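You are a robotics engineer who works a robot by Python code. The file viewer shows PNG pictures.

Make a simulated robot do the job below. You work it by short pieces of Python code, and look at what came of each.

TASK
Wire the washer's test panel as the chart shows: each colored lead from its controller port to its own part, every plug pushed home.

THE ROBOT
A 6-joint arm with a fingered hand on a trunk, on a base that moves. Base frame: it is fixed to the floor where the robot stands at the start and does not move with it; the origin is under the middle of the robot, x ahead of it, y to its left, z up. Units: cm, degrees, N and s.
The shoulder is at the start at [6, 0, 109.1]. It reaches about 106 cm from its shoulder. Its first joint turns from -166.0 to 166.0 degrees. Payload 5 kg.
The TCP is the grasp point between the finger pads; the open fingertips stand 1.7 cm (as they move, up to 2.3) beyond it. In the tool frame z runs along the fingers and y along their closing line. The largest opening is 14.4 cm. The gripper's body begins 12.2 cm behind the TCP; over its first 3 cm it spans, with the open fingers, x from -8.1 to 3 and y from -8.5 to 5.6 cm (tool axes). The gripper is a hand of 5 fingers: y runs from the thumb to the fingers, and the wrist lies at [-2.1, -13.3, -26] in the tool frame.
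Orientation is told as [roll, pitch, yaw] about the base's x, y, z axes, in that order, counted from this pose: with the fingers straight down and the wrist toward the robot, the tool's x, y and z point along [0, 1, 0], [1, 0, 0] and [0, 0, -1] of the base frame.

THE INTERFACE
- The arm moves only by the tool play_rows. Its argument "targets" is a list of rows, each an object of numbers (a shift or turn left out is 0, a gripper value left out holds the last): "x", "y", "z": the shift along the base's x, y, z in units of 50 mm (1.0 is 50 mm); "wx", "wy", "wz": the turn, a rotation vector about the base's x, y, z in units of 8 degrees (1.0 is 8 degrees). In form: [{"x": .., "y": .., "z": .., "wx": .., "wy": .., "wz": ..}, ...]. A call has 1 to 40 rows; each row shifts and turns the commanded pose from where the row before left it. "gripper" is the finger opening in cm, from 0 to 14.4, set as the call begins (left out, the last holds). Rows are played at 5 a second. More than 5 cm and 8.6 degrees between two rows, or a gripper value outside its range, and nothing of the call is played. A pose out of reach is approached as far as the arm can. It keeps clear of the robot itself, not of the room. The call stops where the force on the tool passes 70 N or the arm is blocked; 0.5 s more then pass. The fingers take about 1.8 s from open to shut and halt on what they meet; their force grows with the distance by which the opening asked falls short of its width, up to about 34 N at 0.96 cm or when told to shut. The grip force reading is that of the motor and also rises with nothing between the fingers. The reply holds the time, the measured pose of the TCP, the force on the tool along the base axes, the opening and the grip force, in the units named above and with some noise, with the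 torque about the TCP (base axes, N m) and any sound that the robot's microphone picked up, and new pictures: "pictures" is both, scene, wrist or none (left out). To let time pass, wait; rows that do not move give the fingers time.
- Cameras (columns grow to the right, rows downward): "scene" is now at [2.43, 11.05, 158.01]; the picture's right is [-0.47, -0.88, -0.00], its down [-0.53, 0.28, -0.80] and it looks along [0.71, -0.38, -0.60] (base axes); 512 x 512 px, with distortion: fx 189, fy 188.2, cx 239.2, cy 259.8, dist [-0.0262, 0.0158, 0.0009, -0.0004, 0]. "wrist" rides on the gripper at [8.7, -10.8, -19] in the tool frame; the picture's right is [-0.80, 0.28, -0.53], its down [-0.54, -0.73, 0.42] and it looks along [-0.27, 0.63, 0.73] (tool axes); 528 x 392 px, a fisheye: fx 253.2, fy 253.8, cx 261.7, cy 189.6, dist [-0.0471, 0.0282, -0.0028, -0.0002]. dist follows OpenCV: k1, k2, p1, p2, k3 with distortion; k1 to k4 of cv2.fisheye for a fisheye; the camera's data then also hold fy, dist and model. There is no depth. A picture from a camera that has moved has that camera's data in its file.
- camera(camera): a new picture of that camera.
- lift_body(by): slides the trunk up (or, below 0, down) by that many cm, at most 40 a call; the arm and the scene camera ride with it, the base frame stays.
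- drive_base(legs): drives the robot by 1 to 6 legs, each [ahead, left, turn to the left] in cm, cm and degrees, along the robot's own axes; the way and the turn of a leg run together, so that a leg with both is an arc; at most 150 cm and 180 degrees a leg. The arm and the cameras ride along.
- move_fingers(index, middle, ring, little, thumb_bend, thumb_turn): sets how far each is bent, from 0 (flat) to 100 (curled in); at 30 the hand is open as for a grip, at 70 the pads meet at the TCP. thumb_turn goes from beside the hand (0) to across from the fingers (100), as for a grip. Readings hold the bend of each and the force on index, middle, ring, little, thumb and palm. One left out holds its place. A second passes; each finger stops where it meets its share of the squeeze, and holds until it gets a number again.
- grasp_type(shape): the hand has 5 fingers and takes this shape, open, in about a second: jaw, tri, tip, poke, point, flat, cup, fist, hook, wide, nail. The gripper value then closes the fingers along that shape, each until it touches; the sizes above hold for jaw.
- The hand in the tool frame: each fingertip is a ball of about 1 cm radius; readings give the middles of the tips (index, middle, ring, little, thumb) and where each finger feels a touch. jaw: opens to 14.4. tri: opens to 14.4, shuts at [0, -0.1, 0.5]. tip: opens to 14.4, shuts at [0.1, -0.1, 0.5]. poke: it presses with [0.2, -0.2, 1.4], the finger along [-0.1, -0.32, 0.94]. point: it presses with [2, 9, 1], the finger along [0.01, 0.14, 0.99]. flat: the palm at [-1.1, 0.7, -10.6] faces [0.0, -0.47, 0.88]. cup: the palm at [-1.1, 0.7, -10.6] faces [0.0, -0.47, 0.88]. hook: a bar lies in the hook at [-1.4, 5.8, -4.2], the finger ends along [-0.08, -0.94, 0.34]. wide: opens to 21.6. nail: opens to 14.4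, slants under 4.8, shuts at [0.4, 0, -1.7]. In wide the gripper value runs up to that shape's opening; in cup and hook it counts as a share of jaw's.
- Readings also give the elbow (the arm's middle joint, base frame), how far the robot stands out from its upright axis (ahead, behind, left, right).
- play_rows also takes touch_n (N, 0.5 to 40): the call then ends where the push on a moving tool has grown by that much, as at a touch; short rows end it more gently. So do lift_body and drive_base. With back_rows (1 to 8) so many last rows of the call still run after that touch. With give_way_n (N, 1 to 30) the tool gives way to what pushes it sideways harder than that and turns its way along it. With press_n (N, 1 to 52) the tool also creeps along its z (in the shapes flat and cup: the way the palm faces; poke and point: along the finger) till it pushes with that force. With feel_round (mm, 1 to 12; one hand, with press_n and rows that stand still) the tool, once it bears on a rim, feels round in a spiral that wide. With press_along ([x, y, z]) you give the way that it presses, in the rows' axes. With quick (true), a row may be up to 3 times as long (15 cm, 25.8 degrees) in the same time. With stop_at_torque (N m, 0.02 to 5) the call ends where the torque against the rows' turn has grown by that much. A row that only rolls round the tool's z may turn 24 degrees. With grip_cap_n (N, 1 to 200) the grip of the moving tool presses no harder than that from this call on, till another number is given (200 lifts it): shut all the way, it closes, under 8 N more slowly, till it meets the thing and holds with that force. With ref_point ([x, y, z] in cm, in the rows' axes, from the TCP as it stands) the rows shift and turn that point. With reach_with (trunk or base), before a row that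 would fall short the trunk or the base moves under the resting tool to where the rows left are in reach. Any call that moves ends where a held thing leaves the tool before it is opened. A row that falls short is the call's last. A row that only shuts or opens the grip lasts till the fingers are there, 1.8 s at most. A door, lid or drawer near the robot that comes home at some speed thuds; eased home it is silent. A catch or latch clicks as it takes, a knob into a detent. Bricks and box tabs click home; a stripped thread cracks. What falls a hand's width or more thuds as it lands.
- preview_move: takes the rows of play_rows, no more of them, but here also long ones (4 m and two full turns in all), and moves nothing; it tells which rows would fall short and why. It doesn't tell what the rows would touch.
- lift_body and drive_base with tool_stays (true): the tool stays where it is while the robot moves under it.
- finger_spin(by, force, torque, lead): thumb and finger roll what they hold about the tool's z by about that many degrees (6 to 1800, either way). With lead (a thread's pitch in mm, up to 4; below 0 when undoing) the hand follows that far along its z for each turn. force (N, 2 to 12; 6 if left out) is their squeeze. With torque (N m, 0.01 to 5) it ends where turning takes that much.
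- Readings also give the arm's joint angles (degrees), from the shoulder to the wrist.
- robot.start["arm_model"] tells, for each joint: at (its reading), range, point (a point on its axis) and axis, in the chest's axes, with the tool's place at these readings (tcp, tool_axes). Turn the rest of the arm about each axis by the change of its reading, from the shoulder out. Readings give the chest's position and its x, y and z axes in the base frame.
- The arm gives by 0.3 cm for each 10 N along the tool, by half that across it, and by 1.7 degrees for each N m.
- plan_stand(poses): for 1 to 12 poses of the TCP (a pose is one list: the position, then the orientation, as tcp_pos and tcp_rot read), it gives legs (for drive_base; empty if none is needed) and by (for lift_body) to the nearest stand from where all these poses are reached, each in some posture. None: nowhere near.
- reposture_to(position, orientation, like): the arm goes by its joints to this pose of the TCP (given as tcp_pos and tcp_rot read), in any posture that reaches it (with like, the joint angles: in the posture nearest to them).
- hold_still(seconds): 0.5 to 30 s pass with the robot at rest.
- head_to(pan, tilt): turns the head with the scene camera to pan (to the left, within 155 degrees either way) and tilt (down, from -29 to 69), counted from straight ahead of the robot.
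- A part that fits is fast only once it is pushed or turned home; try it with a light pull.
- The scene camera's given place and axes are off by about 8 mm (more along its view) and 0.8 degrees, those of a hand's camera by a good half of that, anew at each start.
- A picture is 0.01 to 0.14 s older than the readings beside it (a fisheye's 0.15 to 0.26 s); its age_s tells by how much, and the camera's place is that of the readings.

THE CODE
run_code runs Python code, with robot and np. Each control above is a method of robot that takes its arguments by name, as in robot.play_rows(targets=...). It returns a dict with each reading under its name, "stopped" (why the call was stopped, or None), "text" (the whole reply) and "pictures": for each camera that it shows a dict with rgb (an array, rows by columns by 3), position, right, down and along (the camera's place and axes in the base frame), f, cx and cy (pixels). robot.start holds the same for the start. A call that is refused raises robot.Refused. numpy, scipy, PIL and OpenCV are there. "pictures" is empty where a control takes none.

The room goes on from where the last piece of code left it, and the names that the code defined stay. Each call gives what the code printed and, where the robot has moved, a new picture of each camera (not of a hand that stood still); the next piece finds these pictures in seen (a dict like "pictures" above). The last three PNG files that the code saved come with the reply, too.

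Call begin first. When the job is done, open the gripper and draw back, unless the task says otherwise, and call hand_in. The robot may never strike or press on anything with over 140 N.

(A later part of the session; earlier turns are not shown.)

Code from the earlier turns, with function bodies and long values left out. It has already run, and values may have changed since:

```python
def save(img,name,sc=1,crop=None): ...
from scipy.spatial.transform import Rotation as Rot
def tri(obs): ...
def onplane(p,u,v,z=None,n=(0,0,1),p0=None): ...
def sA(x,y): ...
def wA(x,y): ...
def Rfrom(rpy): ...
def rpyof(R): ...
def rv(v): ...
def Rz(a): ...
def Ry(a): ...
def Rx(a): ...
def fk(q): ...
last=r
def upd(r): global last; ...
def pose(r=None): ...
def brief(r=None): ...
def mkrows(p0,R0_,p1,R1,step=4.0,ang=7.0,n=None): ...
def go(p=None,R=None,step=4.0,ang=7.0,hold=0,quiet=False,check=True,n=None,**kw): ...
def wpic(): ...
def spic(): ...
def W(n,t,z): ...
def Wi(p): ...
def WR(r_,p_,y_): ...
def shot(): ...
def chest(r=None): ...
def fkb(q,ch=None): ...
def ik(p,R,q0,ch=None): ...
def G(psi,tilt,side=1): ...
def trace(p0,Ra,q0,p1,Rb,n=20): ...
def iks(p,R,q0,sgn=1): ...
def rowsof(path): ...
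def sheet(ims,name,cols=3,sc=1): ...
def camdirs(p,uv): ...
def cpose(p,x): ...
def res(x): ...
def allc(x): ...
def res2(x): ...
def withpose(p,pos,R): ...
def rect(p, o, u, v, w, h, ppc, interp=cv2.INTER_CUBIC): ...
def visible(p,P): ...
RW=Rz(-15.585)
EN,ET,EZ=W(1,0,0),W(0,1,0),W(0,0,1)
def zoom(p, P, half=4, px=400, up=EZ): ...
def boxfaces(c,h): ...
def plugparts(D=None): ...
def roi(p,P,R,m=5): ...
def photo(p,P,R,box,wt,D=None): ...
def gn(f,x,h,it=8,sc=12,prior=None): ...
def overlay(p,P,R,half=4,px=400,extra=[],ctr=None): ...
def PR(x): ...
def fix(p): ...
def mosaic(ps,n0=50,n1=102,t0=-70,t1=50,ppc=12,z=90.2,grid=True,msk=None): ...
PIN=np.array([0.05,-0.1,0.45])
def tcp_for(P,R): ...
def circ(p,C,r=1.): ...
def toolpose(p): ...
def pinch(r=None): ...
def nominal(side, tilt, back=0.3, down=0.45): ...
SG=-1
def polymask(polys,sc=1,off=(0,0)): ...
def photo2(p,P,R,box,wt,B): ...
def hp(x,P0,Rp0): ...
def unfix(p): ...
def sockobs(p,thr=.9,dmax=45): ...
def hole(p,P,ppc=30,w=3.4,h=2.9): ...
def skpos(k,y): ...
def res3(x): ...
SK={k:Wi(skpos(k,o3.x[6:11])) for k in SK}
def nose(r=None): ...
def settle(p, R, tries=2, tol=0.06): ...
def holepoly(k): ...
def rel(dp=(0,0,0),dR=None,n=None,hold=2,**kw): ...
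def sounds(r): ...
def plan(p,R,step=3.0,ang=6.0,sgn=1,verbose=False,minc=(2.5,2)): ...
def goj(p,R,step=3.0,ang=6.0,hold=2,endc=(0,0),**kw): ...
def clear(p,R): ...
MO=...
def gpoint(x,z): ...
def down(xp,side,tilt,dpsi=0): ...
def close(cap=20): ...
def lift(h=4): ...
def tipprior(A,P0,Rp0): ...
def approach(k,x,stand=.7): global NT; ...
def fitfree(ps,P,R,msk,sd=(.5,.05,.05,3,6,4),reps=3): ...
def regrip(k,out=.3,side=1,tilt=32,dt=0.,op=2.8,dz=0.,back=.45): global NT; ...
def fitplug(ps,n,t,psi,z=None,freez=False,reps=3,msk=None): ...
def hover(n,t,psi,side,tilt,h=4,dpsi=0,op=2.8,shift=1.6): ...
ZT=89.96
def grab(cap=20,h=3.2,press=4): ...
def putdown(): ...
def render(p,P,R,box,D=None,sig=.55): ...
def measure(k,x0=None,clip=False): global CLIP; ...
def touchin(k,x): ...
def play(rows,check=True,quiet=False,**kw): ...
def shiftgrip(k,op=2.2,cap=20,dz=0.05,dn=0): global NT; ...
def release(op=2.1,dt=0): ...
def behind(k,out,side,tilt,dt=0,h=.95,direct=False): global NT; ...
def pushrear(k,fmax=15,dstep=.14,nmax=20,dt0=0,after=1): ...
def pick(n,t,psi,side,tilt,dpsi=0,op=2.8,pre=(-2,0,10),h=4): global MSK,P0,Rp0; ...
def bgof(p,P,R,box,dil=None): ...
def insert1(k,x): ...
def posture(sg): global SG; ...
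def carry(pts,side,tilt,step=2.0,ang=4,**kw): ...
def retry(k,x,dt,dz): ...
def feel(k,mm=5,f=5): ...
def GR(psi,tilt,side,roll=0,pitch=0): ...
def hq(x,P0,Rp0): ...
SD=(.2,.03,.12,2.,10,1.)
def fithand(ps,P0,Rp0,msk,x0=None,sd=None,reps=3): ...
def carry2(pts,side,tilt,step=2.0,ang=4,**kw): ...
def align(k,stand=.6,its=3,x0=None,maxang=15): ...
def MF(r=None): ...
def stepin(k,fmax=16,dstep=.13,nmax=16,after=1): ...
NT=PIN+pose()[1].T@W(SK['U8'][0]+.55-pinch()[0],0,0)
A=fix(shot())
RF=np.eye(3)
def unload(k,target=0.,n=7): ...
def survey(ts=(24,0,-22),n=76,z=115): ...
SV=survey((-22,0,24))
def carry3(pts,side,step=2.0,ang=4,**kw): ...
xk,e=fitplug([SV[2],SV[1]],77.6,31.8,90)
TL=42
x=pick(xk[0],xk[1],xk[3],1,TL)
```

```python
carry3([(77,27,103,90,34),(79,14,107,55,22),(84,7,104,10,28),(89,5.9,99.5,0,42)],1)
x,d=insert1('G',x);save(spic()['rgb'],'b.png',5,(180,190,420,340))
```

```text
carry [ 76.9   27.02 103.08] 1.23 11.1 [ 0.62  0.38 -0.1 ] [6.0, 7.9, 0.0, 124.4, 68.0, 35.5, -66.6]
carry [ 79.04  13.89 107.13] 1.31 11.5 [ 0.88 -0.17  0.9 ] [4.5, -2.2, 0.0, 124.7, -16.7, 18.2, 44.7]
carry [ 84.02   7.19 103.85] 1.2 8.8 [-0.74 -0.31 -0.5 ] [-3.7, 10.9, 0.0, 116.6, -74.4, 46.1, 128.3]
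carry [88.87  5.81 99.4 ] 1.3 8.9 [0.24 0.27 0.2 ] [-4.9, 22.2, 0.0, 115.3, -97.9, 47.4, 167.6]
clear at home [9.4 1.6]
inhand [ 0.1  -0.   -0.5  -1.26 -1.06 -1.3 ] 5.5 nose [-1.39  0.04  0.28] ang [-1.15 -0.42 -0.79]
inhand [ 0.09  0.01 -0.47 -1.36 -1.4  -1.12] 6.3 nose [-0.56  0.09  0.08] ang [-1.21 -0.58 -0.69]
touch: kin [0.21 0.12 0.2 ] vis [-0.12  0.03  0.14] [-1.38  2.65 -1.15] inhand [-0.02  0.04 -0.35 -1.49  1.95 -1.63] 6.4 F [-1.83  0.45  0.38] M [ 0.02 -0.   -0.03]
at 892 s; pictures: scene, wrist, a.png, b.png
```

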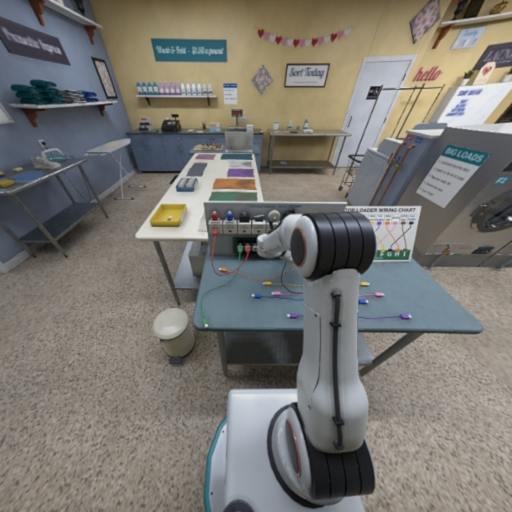

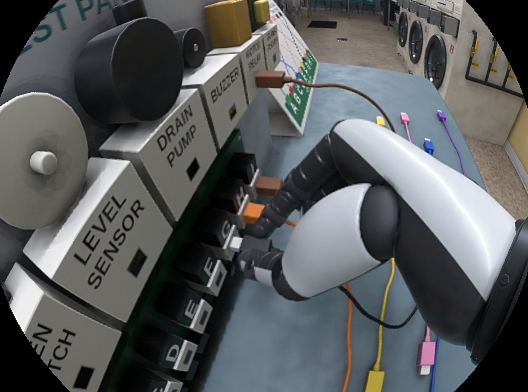

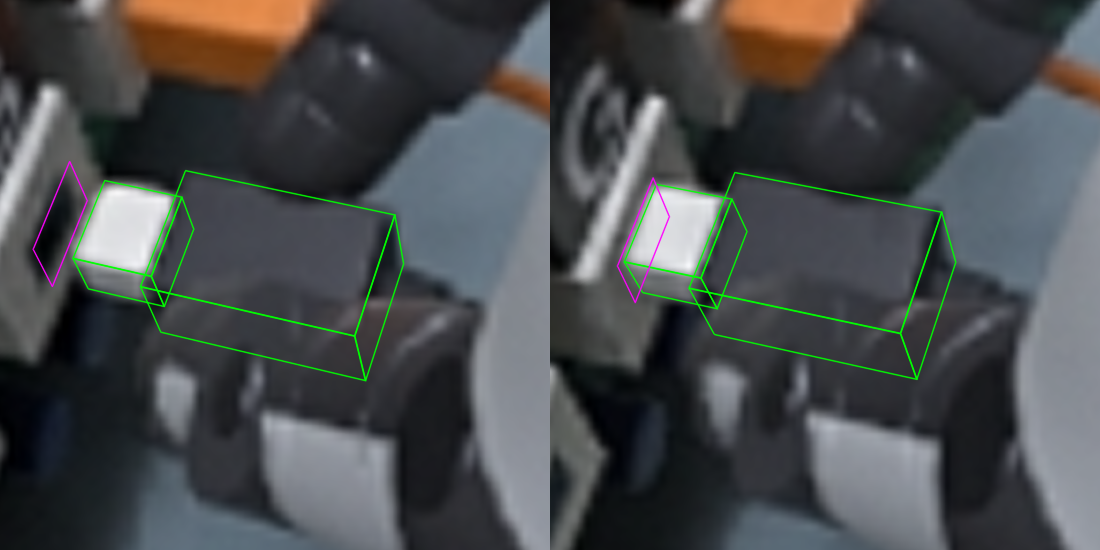

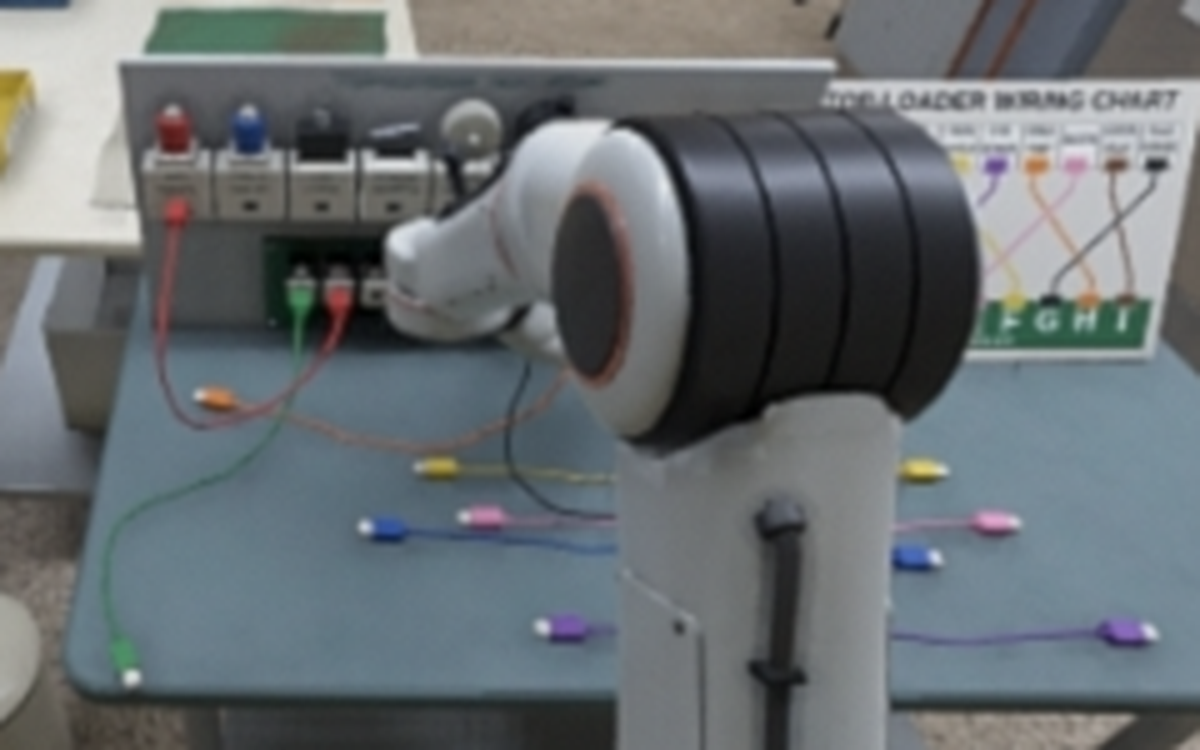

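```python
x,d=retry('G',x,-.07,-.18)
```

```text
pre [-0.39  0.05 -0.01]
touch: kin [ 0.5  -0.15  0.01] vis [ 0.18 -0.32 -0.29] [-1.05  4.65 -1.07] inhand [-0.01 -0.   -0.43 -1.1   3.94 -1.54] 4.5 F [-1.43 -0.6  -0.43] M [0.02 0.01 0.04]
at 896 s; pictures: scene, wrist, a.png
```

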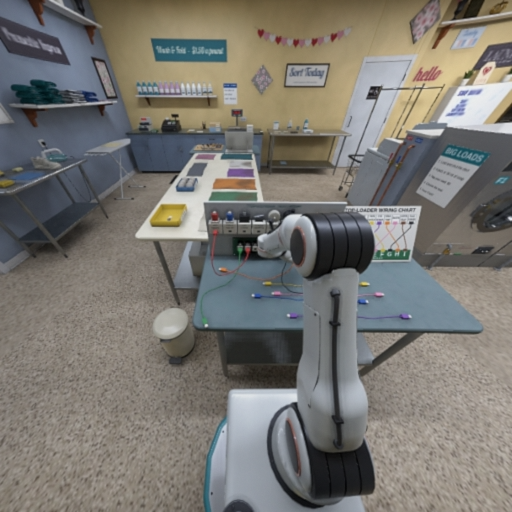

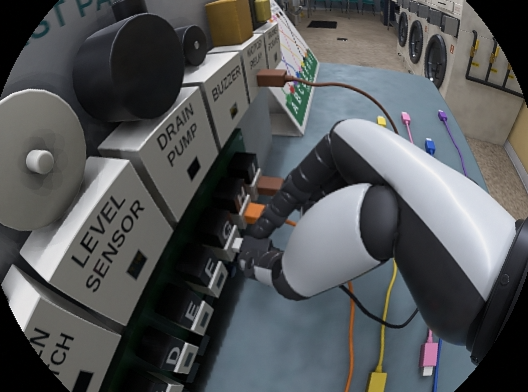

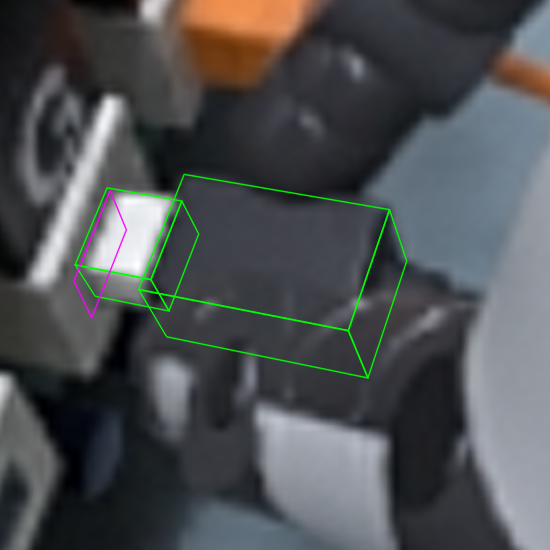

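```python
def shiftgrip(k,op=2.2,cap=18,dz=0.12,dn=-.15,dt=0.):
    global NT
    r=upd(robot.play_rows(targets=mkrows(np.zeros(3),np.eye(3),W(0,dt,0),np.eye(3),n=2)+[{}]*2,gripper=op));print('open',r['width'],r['finger forces'],MF())
    p=pinch();dz_=SK[k][2]+dz-p[2]
    r=rel(W(dn,0,dz_),n=3,hold=2);print('lowered',pinch()-SK[k],r['width'],r['finger forces'],MF())
    A=fix(shot())
    r=upd(robot.play_rows(targets=mkrows(np.zeros(3),np.eye(3),W(0,-dt,0),np.eye(3),n=2)+[{}]*4,gripper=0,grip_cap_n=cap));print('closed',pinch()-SK[k],r['width'],r['finger forces'],r['fingertips'][0],r['fingertips'][4],MF())
    R=pose()[1];NT=NT+R.T@W(-dn,0,-dz_)
    return A
stepin('G',fmax=7.5,nmax=6)
A,x,e,P,Rp,d,ang=measure('G',x,True);print(x,e,d,ang);im1=overlay(A,P,Rp,4,500)
if d[0]>.35:
    unload('G',-.5)
    A=shiftgrip('G',dt=.15);im2=overlay(A,P,Rp,4,500)
    sn=stepin('G',fmax=15,nmax=14)
    A=fix(shot());sheet([im1,im2,overlay(A,W(*SK['G'])-EN*1.4,RW,4,500)],'a.png',3)
else: save(im1,'a.png')
```

```text
0.38:(-3,-0,0|-0.0) 0.62:(-4,-0,1|0.1) 0.66:(-5,-1,0|0.1) 0.90:(-5,-1,1|0.0) 0.86:(-7,0,1|0.0) 0.98:(-8,-1,-0|0.0)
snap False tips [0.09, 1.44, 0.64] [0.13, -1.79, 0.41] M [-0.01  0.08 -0.04] w 1.05 19.0
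[-0.21  0.12 -0.26  3.27  1.17  2.7 ] 3.6563415323301767 [0.67 0.18 0.1 ] [3.36 2.02 3.33]
unload [ 0.82 -0.05 -0.02] [-1.37 -0.92 -1.02] []
open 1.99 [0.5, 0.0, 0.0, 0.0, 0.0, 0.1] [0.26 0.2  0.32]
lowered [-1.95  0.19  0.2 ] 2.0 [6.2, 0.0, 0.1, 0.0, 0.1, 0.0] [-1.19  3.18  4.84]
closed [-2.08 -0.09  0.14] 1.19 [8.3, 0.0, 0.1, 0.1, 8.5, 0.1] [0.08, 1.46, 0.57] [-0.04, -1.92, 0.4] [-0.4   1.03  0.06]
['heard: snap']
0.99:(-2,2,-0|-0.1) 1.05:(-5,1,0|-0.2) 1.12:(-8,0,0|-0.0) 1.23:(-10,1,-0|-0.2) 1.26:(-10,-0,0|-0.1) 1.43:(-10,0,0|-0.1) 1.53:(-9,0,0|-0.1)heard: snap 1.52:(-9,0,0|0.0)
snap True tips [0.08, 1.46, 0.57] [0.08, -1.83, 0.4] M [-0.07  0.04 -0.01] w 1.33 18.4
at 917 s; pictures: scene, wrist, a.png
```

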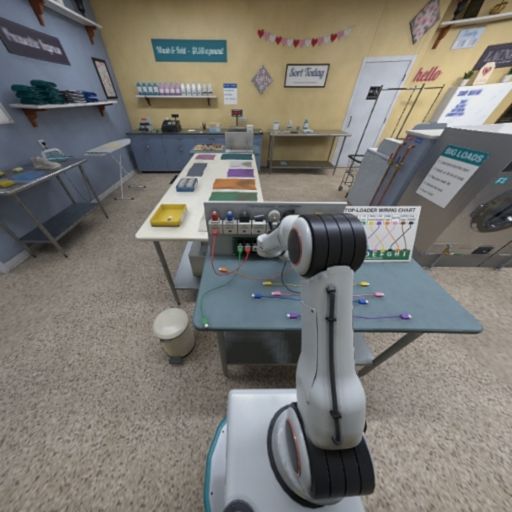

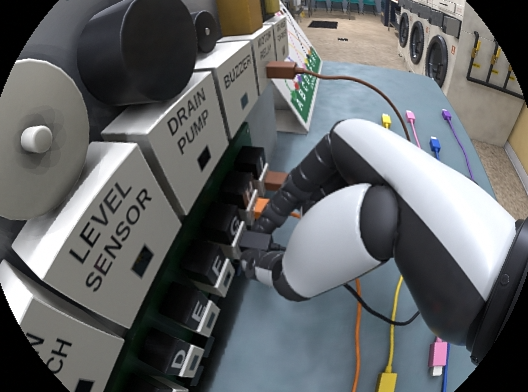

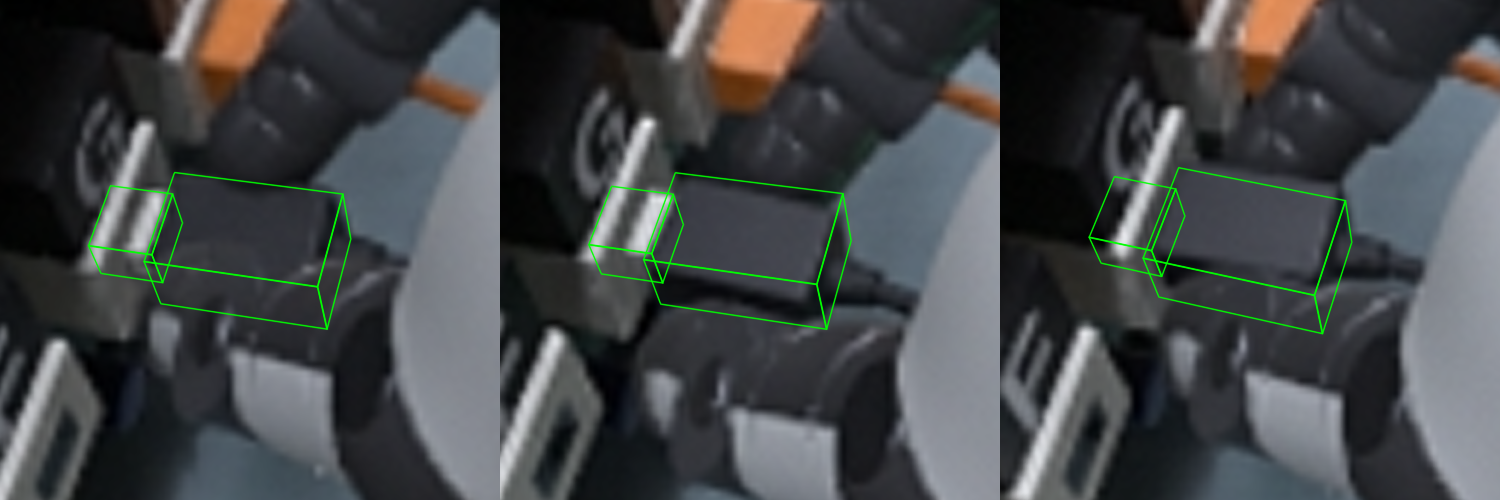

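```python
def inspect(keys,t,name='a.png',z=104,n=90.5,tilt=30):
    R=G(0,tilt,1);goj(tcp_for(W(n,t,z),R),R,step=1.5,ang=3,hold=3,gripper=2.8,quiet=True)
    A=fix(shot());sheet([overlay(A,W(*SK[k])-EN*1.4,None,3.5,450) for k in keys],name,len(keys));return A
unload('G',2);release(2.0,.25)
A=inspect('GHI',-3.5,z=105,n=89.5,tilt=22)
```

```text
unload [ 1.39 -0.13 -0.08] [ 2.81  0.93 -0.13] []
open 2.0 [3.2, 0.0, 0.0, 0.1, 0.0, 0.0] [ 0.48 -0.43  0.15]
released [ 91.67   6.13 103.37] 2.12 [-0.62 -0.11  0.15]
at 930 s; pictures: scene, wrist, a.png
```

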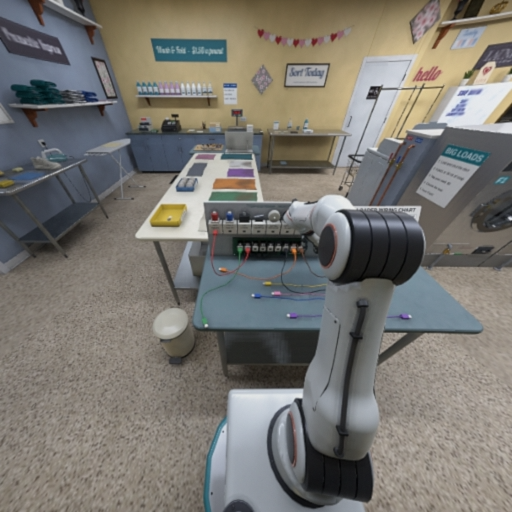

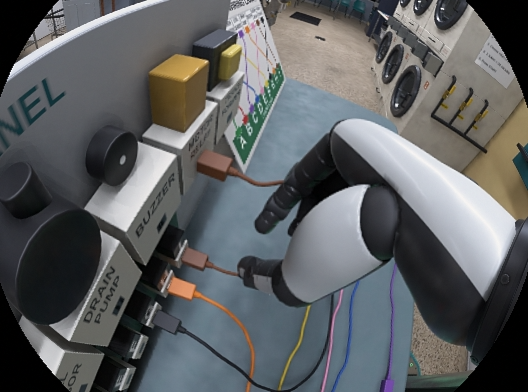

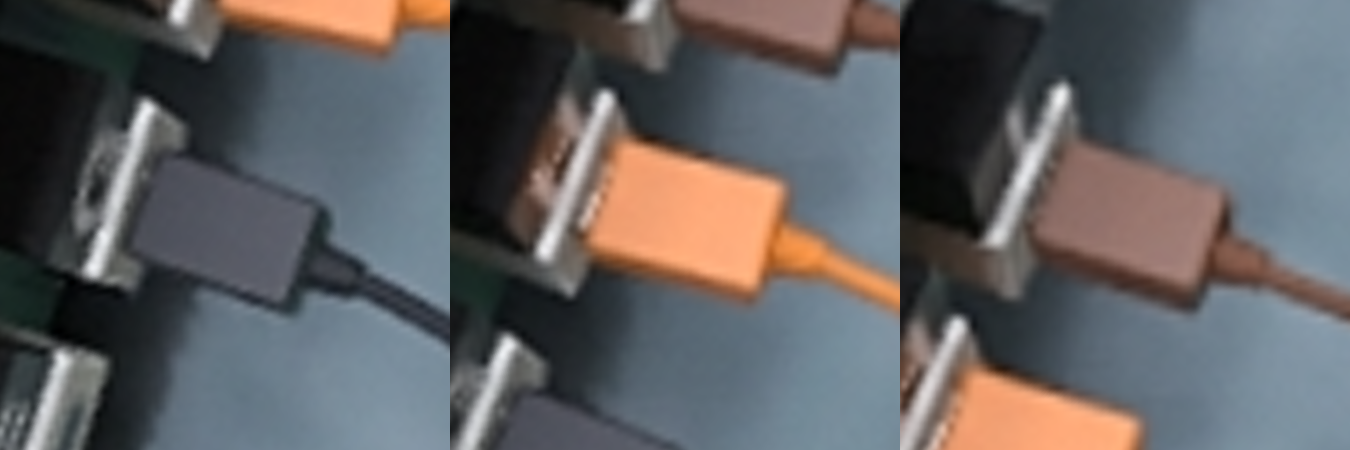

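```python
def pushrear(k,fmax=11,dstep=.14,nmax=16,after=1,tdrift=0):
    snap=False;log=[];na=0;F=np.zeros(3)
    for i in range(nmax):
        r=rel(W(dstep,tdrift if F[0]<-2 else 0,-.015 if F[0]<-2 else 0),n=1,hold=2);F=MF(r);sn=sounds(r)
        snap=snap or any('snap' in a or 'click' in a for a in sn);na+=snap
        dx=r['fingertips'][4][0]-r['fingertips'][0][0];d=nose()-SK[k]
        log.append('%.2f,%.2f,%.2f:(%.0f,%.0f,%.0f|%.1f)%s'%(*d,*F,dx,''.join(sn)))
        if -F[0]>fmax or r['stopped'] or na>after or abs(dx)>.9 or d[0]>1.8 or F[2]>7: break
    print(' '.join(log));print('snap',snap,'tips',r['fingertips'][0],r['fingertips'][4],r.get('touch'));return snap
def reseat(k,dt=0,side=1,tilt=45,fmax=11,out=.15,h=.8):
    behind(k,out,side,tilt,dt=dt,h=h)
    sn=pushrear(k,fmax,tdrift=-dt/4)
    A=fix(shot());im=overlay(A,W(*SK[k])-EN*1.4,None,4,450)
    rel(W(-1.0,0,.3),hold=0);rel(W(-1,0,3),gripper=2.8);return im
goj(tcp_for(W(89,2,104),G(0,45,1)),G(0,45,1),quiet=True)
im=reseat('H',dt=-.2);save(im,'b.png')
A=inspect('GHI',-1,z=105,n=89.5,tilt=24)
```

```text
behind [-4.2  -0.27  0.81] [0.0, 0.0, 0.0, 0.0, 0.1, 0.1] [-0.18 -0.41  0.61] [0.19, 0.56, 0.63] [0.06, -1.0, 0.36]
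0.67,-0.38,-0.14:(-1,0,0|-0.3) 0.79,-0.36,-0.02:(-2,0,1|-0.4) 0.91,-0.40,-0.02:(-2,0,1|-0.2) 1.01,-0.32,-0.10:(-4,-0,2|-0.2) 1.07,-0.28,0.07:(-4,-1,2|-0.3) 1.07,-0.07,-0.05:(-7,-1,1|-0.3) 1.11,-0.10,-0.06:(-10,0,2|-0.3) 1.12,-0.17,-0.02:(-11,-1,3|-0.3)
snap False tips [0.23, 0.58, 0.51] [-0.09, -0.93, 0.31] [[0.36, 0.22, 0.99], None, None, None, None]
at 950 s; pictures: scene, wrist, b.png, a.png
```

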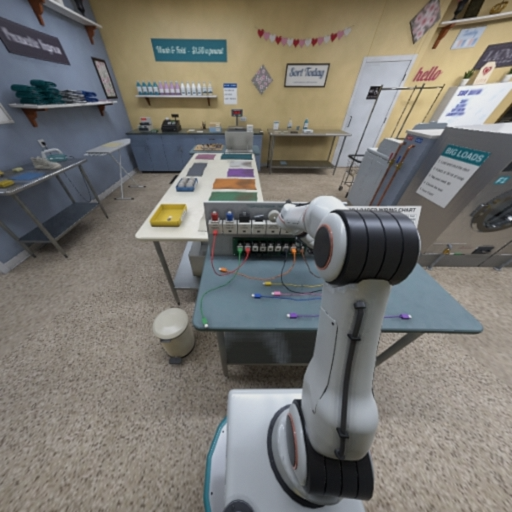

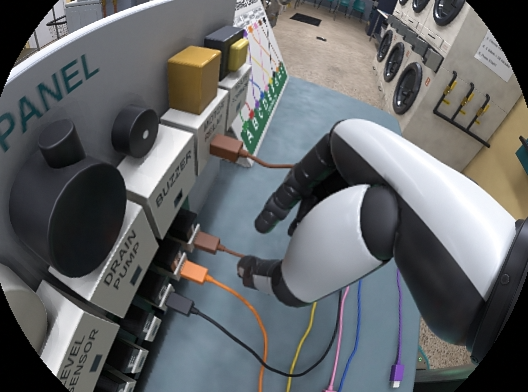

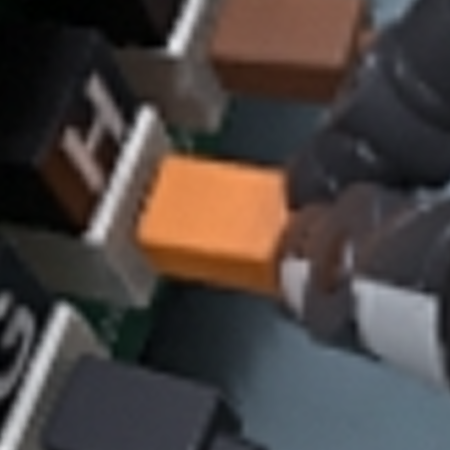

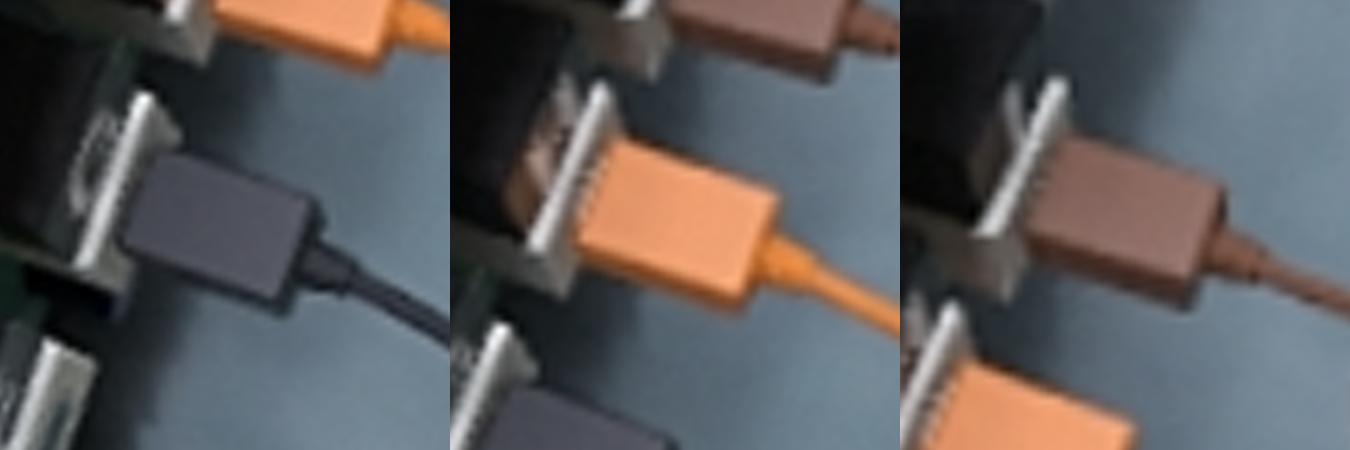

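```python
rel(W(-7,2,4));goj(W(78,3,118),G(20,25,1),quiet=True)
SV=survey((0,-24));save(mosaic(SV,z=90.4,t0=-50,t1=30,ppc=15),'a.png')
```

```text
at 961 s; pictures: scene, wrist, a.png
```

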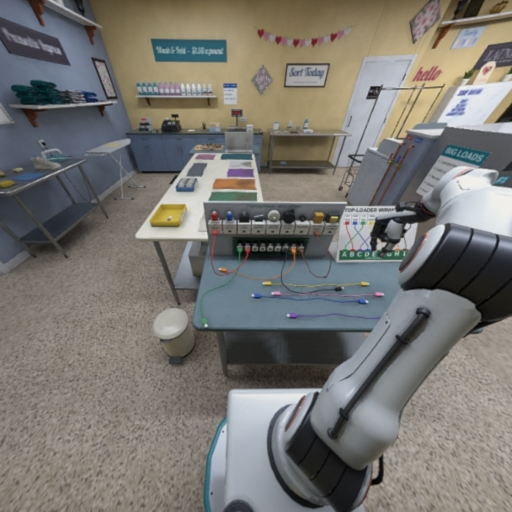

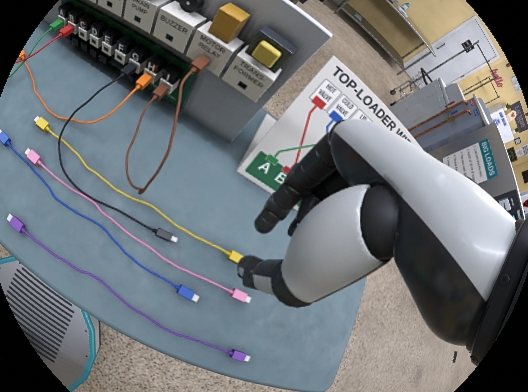

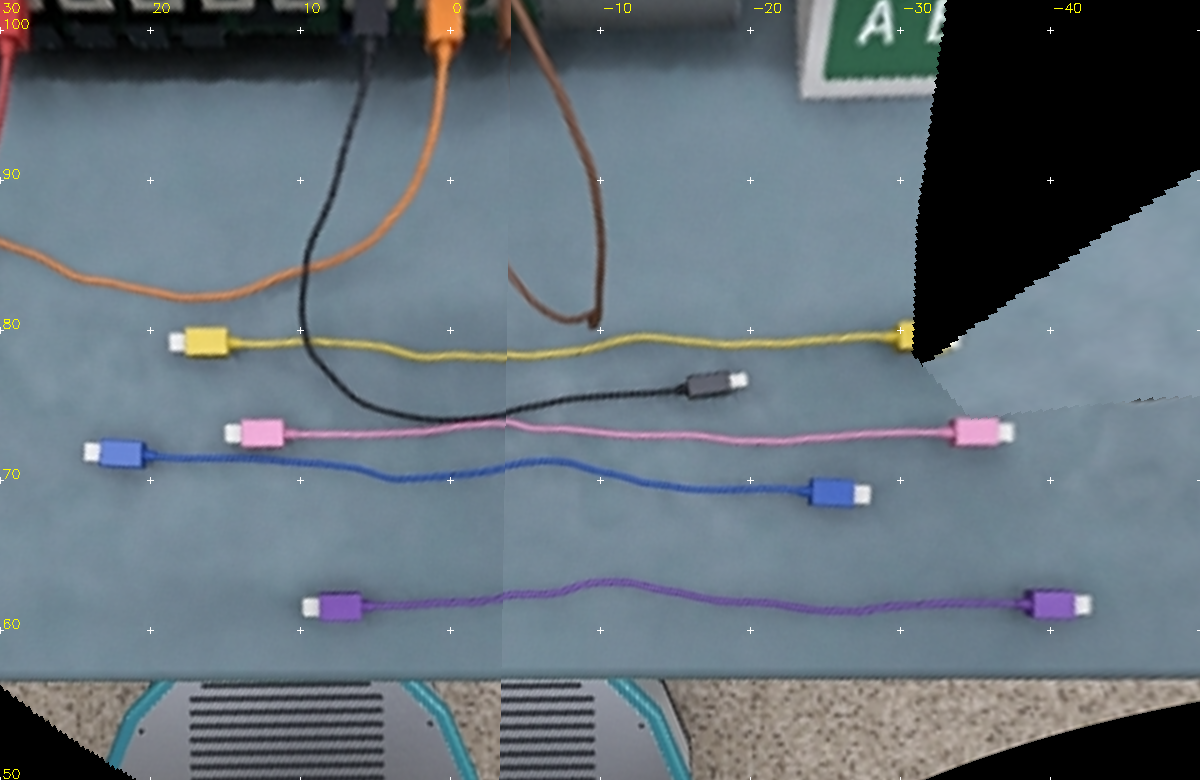

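```python
def look(n,t,psi,rolls=(0,45,90,135),views=None):
    ps=[]
    for dn,dt,z,Rr in views or ((-1,-5,99,WR(0,0,0)),(-2,-2,98,WR(-25,0,0))):
        goj(W(n+dn,t+dt,z),Rr,quiet=True,hold=3);ps.append(fix(shot()))
    res_=[];Pc=W(n,t,90.8)
    for roll in rolls:
        Rr=RW@Rz(psi)@Rx(roll);xf,e=fitfree(ps,Pc,Rr,MO,sd=(1,1,.5,30,15,20),reps=3);Pb,Rb=hp(xf,Pc,Rr);print(roll,round(e,2),Wi(Pb),Rot.from_matrix(RW.T@Rb).as_euler('xyz',degrees=True));res_.append((e,Pb,Rb))
    e,Pb,Rb=min(res_,key=lambda a:a[0])
    sheet([overlay(p,Pb,Rb,3,400) for p in ps]+[overlay(p,Pb,None,3,400) for p in ps],'a.png',4)
    return ps,Pb,Rb
ps,Pb,Rb=look(76.3,-17.2,-82)
```

```text
0 10.73 [ 76.23 -17.23  90.65] [-27.66  -3.61 -83.67]
45 15.42 [ 76.24 -17.26  90.71] [ 38.95   7.99 -75.62]
90 8.02 [ 76.19 -17.15  90.77] [ 89.07   2.24 -79.87]
135 10.7 [ 76.28 -17.26  90.57] [151.42  -5.98 -84.92]
at 966 s; pictures: scene, wrist, a.png
```

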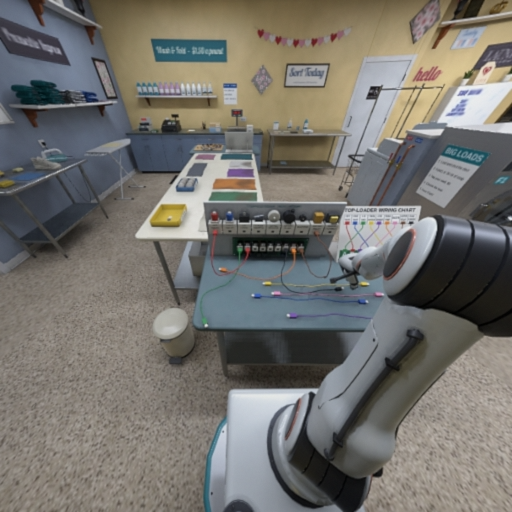

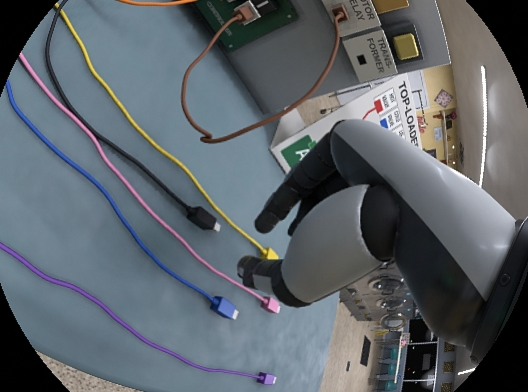

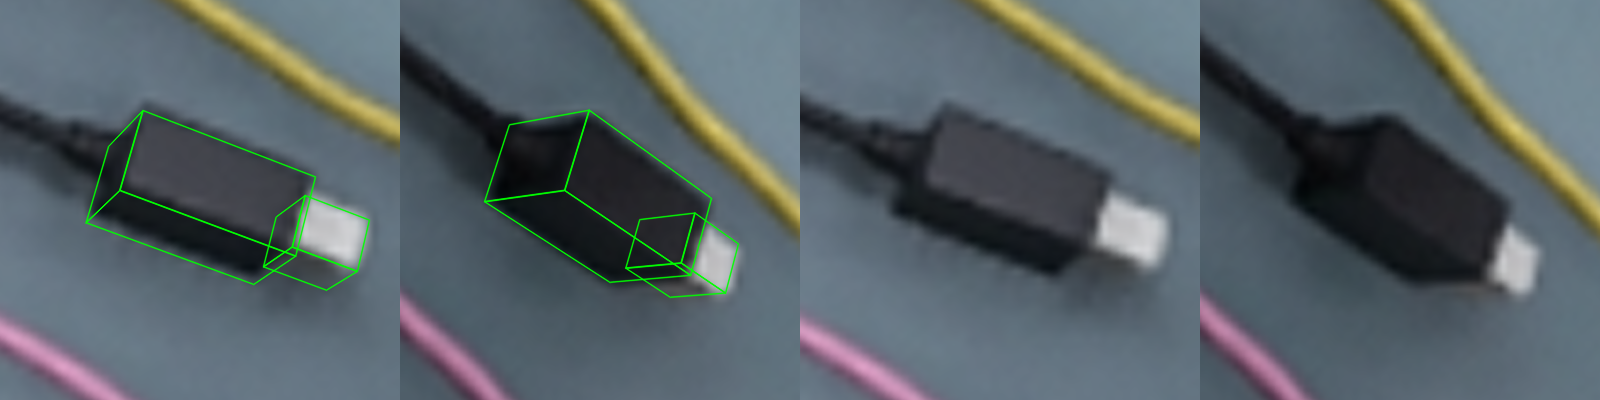

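```python
print(PIN,NT,SD,SK['U9'],SG,RF)
brief()
```

```text
[ 0.05 -0.1   0.45] [ 2.95 -0.05  4.48] (0.2, 0.03, 0.12, 2.0, 10, 1.0) [ 96.75 -14.13 109.37] 1 [[1. 0. 0.]
 [0. 1. 0.]
 [0. 0. 1.]]
t 965.9 pos [66.26, -38.56, 97.99] rot [-25.1, -0.6, -15.7] F [0.11, 0.16, -0.29] M [0.01, 0.02, -0.01] w 2.63 gf 0.0 ff [0.0, 0.0, 0.0, 0.0, 0.0, 0.1] q [33.0, 14.6, 0.0, 118.1, 32.2, 4.3, -73.8]
at 966 s; pictures: none, as the robot has not moved
```

```python
ps_s=survey((-24,0,22))
save(mosaic(ps_s,z=90.4,t0=-55,t1=50,ppc=12),'m.png')
save(spic()['rgb'],'s.png',2)
```

```text
at 975 s; pictures: scene, wrist, m.png, s.png
```

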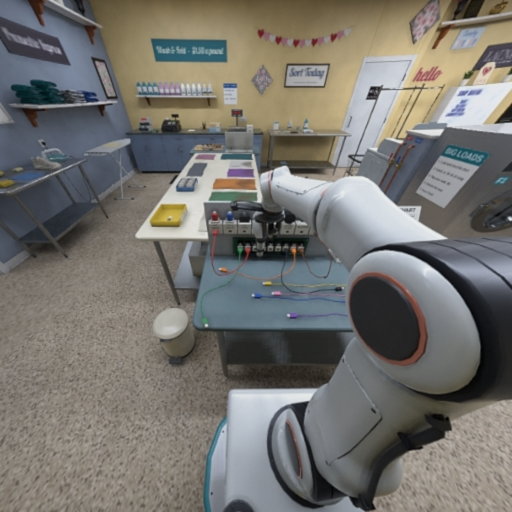

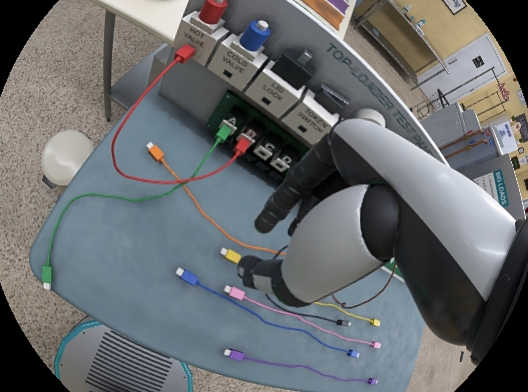

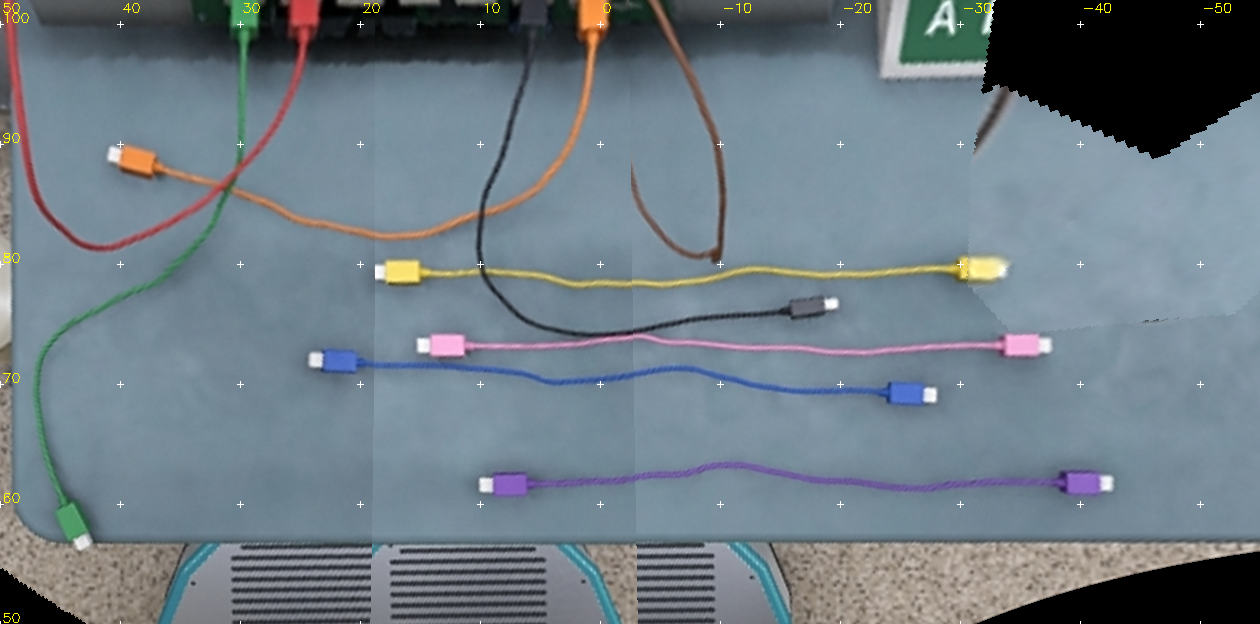

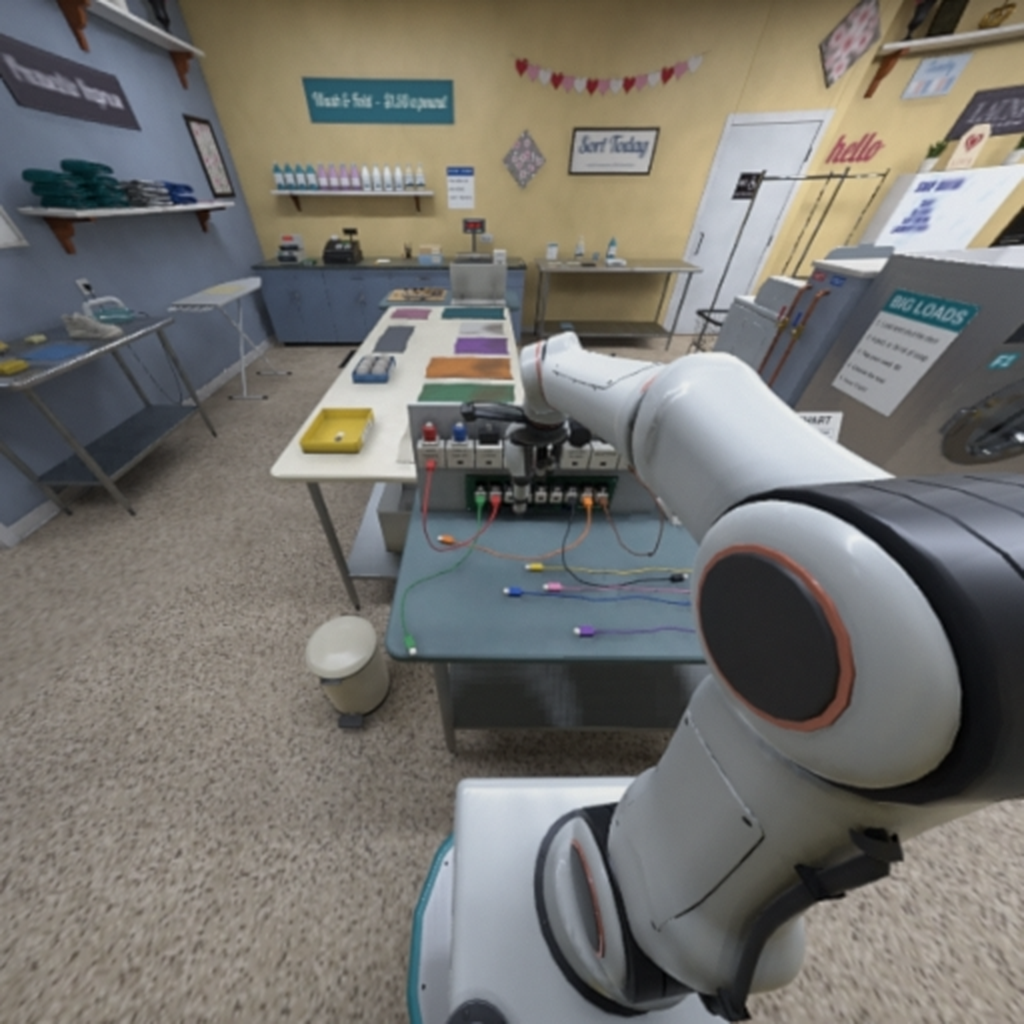

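```python
print(Wi(Pb),Rot.from_matrix(RW.T@Rb).as_euler('xyz',degrees=True))
R=G(100,10,1)
pb=Wi(Pb)
goj(tcp_for(W(pb[0]-1,pb[1],100),R),R,quiet=True,gripper=2.4)
goj(tcp_for(W(pb[0]-1.5,pb[1],95.5),R),R,quiet=True,hold=3)
A=fix(shot());xf,e=fitfree([A],Pb,Rb,MO,sd=(.5,.5,.05,2,2,8),reps=3);P1,R1=hp(xf,Pb,Rb);print(Wi(P1),Rot.from_matrix(RW.T@R1).as_euler('xyz',degrees=True),e)
sheet([overlay(A,P1,R1,4,450),overlay(A,P1,None,4,450)],'a.png',2);brief()
```

```text
[ 76.19 -17.15  90.77] [ 89.07   2.24 -79.87]
[ 76.28 -17.31  90.62] [ 90.41   3.03 -79.32] 5.334979078663165
t 980.3 pos [67.41, -36.62, 95.91] rot [10.0, 0.1, -5.7] F [0.23, -0.49, 0.13] M [0.0, -0.01, 0.01] w 2.52 gf 0.0 ff [0.1, 0.0, 0.1, 0.0, 0.1, 0.0] q [45.4, 31.1, 0.0, 95.1, 33.7, 57.2, -98.0]
at 980 s; pictures: scene, wrist, a.png
```

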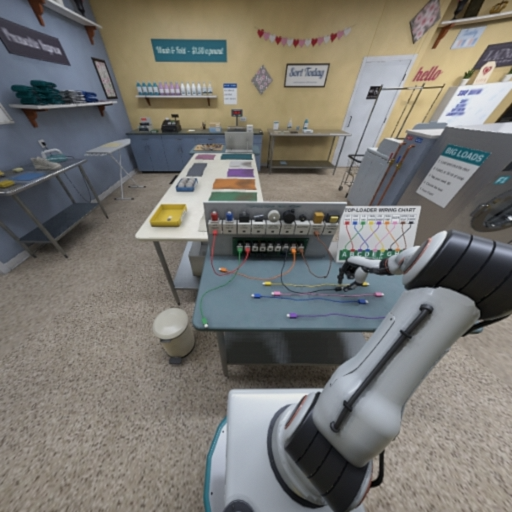

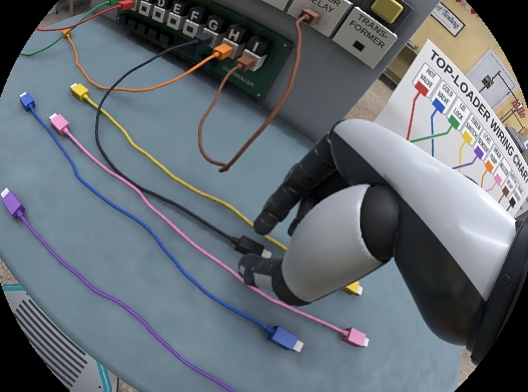

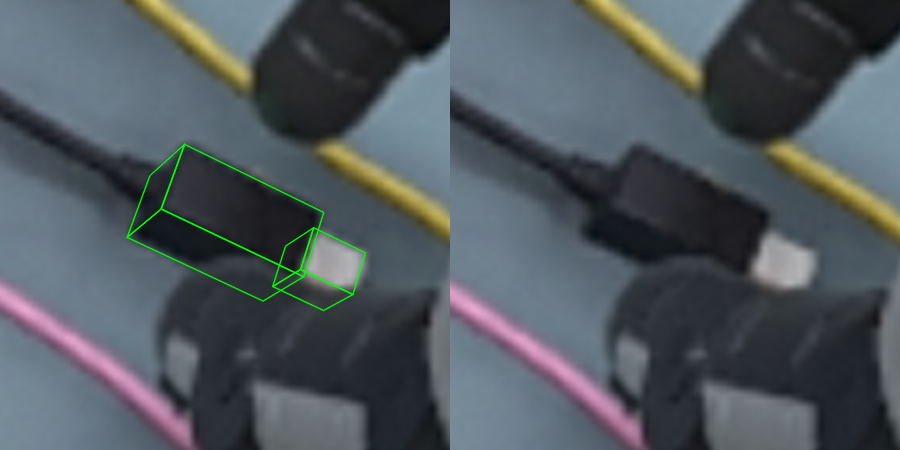

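```python
pb=Wi(P1)
R=G(100.5,0,1)
go(tcp_for(W(pb[0],pb[1],93.2),R),R,step=1.5,ang=3,hold=3,quiet=True)
rel(W(*(np.array([pb[0],pb[1],93.0])-pinch())))
r=play(mkrows(np.zeros(3),np.eye(3),[0,0,91.25-pinch()[2]],np.eye(3),n=8),check=False,quiet=True,touch_n=2.5)
print(pinch(),r['finger forces'])
close(8);lift(1.6)
rel(W(-1.35,0,0));print(pinch())
r=play(mkrows(np.zeros(3),np.eye(3),[0,0,91.0-pinch()[2]],np.eye(3),n=8),check=False,quiet=True,touch_n=2.0);print(pinch(),r['stopped'])
r=upd(robot.play_rows(targets=[{}]*5,gripper=2.4));pp=pinch();rel([0,0,4]);rel(W(-1.5,0,0),hold=3)
A=fix(shot());Pg=W(pp[0],pp[1],90.8);xf,e=fitfree([A],Pg,RW@Rz(-79.5)@Rx(90),MO,sd=(.5,.02,.5,3,8,3),reps=3);P1,R1=hp(xf,Pg,RW@Rz(-79.5)@Rx(90));print(Wi(P1),Rot.from_matrix(RW.T@R1).as_euler('xyz',degrees=True),e)
sheet([overlay(A,P1,R1,4,450),overlay(A,P1,None,4,450)],'a.png',2);brief()
```

```text
[ 76.28 -17.27  91.21] [0.0, 0.0, 0.0, 0.1, 0.0, 0.0]
closed [ 76.28 -17.23  91.21] 1.18 [6.9, 0.0, 0.0, 0.1, 7.0, 0.0] [[0.17, 0.56, 0.53], None, None, None, [0.02, -1.0, 0.36]] [-0.14 -0.03  0.41]
lifted [ 76.25 -17.35  92.83] 1.18 [6.9, 0.1, 0.1, 0.0, 6.9, 0.0] [[0.13, 0.52, 0.52], None, None, None, [-0.02, -0.92, 0.39]] [0.2, 1.28, 0.45] [0.02, -1.76, 0.37] None
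[ 74.96 -17.34  92.82]
[ 74.97 -17.37  91.53] stopped in row 8: the force on the tool changed by as much as was asked; the commanded pose now lies on the row's line, as far along as the tool got
[ 74.86 -17.32  90.8 ] [ 90.76   0.67 -80.11] 5.217325843028305
t 995.5 pos [66.28, -36.54, 95.86] rot [0.1, -0.1, -4.8] F [-0.04, 0.28, 0.15] M [0.01, 0.03, 0.05] w 2.42 gf 0.0 ff [0.1, 0.0, 0.0, 0.1, 0.1, 0.0] q [43.8, 24.8, 0.0, 103.9, 38.9, 45.4, -102.7]
at 996 s; pictures: scene, wrist, a.png
```

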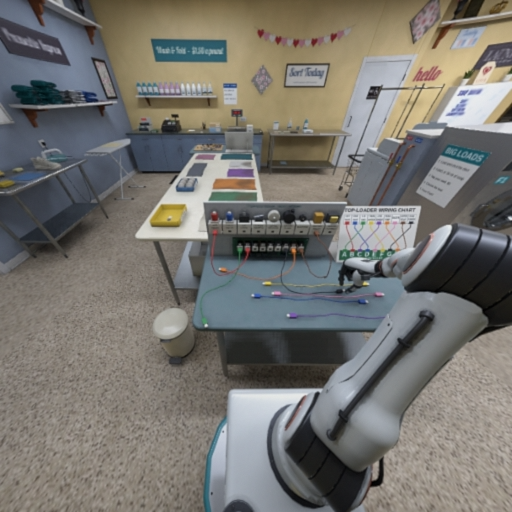

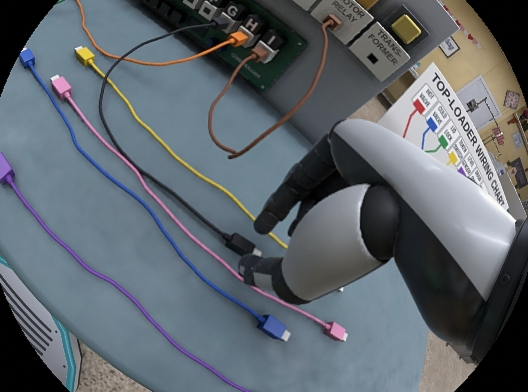

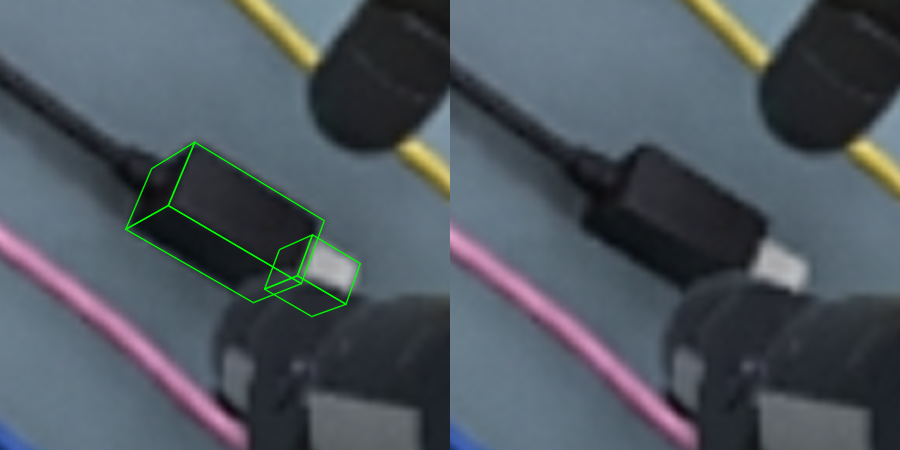

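```python
def thumbpos(r=None):
    r=r or last;p,R=pose(r);return Wi(p+R@np.array(r['fingertips'][4]))
def rollflat(c,psi,sgn=1):
    u=np.array([-np.sin(np.radians(psi)),np.cos(np.radians(psi)),0]);u*=np.sign(u[0])*sgn
    tipf=thumbpos if sgn==1 else (lambda: Wi(pose()[0]+pose()[1]@np.array(last['fingertips'][0])))
    E=np.array([c[0],c[1],ZT])+.65*u;Z=np.array([0,0,1.])
    def ball(th,ph):
        a=np.radians(52.9+th);f=np.radians(ph);return E+2.156*(-np.cos(a)*u+np.sin(a)*Z)+.97*(-np.cos(f)*u+np.sin(f)*Z)
    s=ball(0,25)-.45*u
    rel(W(*(s+2*Z-tipf())));rel(W(*(s-tipf())),hold=2);print('start',tipf()-s,last['finger forces'])
    pts=[ball(0,25),ball(8,26),ball(16,27),ball(24,28),ball(32,30),ball(40,33),ball(50,38),ball(60,45),E+.3*u+2.55*Z,E+.8*u+2.45*Z]
    for q in pts:
        r=rel(W(*(q-tipf())),n=1,hold=2);F=MF();print(np.round(tipf()-E,2),F,r['finger forces'][4 if sgn==1 else 0])
        if np.linalg.norm(F)>6: break
upd(robot.play_rows(targets=[{}]*4,gripper=4))
rollflat((74.9,-17.33),-80)
A1=fix(shot());robot.hold_still(seconds=2)
rel([0,0,3]);rel(W(-3,0,0),hold=3,gripper=2.8)
A=fix(shot());sheet([overlay(A1,W(76.3,-17.1,90.6),None,4,450),overlay(A,W(76.3,-17.1,90.6),None,4,450)],'a.png',2)
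```

```text
start [ 0.12 -0.02  0.13] [0.1, 0.1, 0.0, 0.0, 0.0, 0.1]
[-2.27 -0.42  2.09] [ 0.15  0.32 -0.13] 0.0
[-1.88 -0.29  2.27] [ 0.43 -0.18 -0.28] 0.1
[-1.57 -0.39  2.47] [-0.41 -0.27  0.08] 0.0
[-1.36 -0.07  2.62] [-0.02 -0.16 -0.11] 0.0
[-0.87 -0.34  2.5 ] [ 0.26  0.06 -0.02] 0.0
[-0.76 -0.    2.74] [0.25 0.23 0.03] 0.0
[-0.4  -0.07  2.68] [-0.15 -0.13 -0.21] 0.0
[ 0.14 -0.03  2.72] [ 0.3  -0.32  0.19] 0.4
[0.27 0.11 2.77] [-0.83 -0.81  4.64] 4.4
[0.72 0.05 2.71] [-3.02 -1.03 11.94] 11.7
at 1012 s; pictures: scene, wrist, a.png
```

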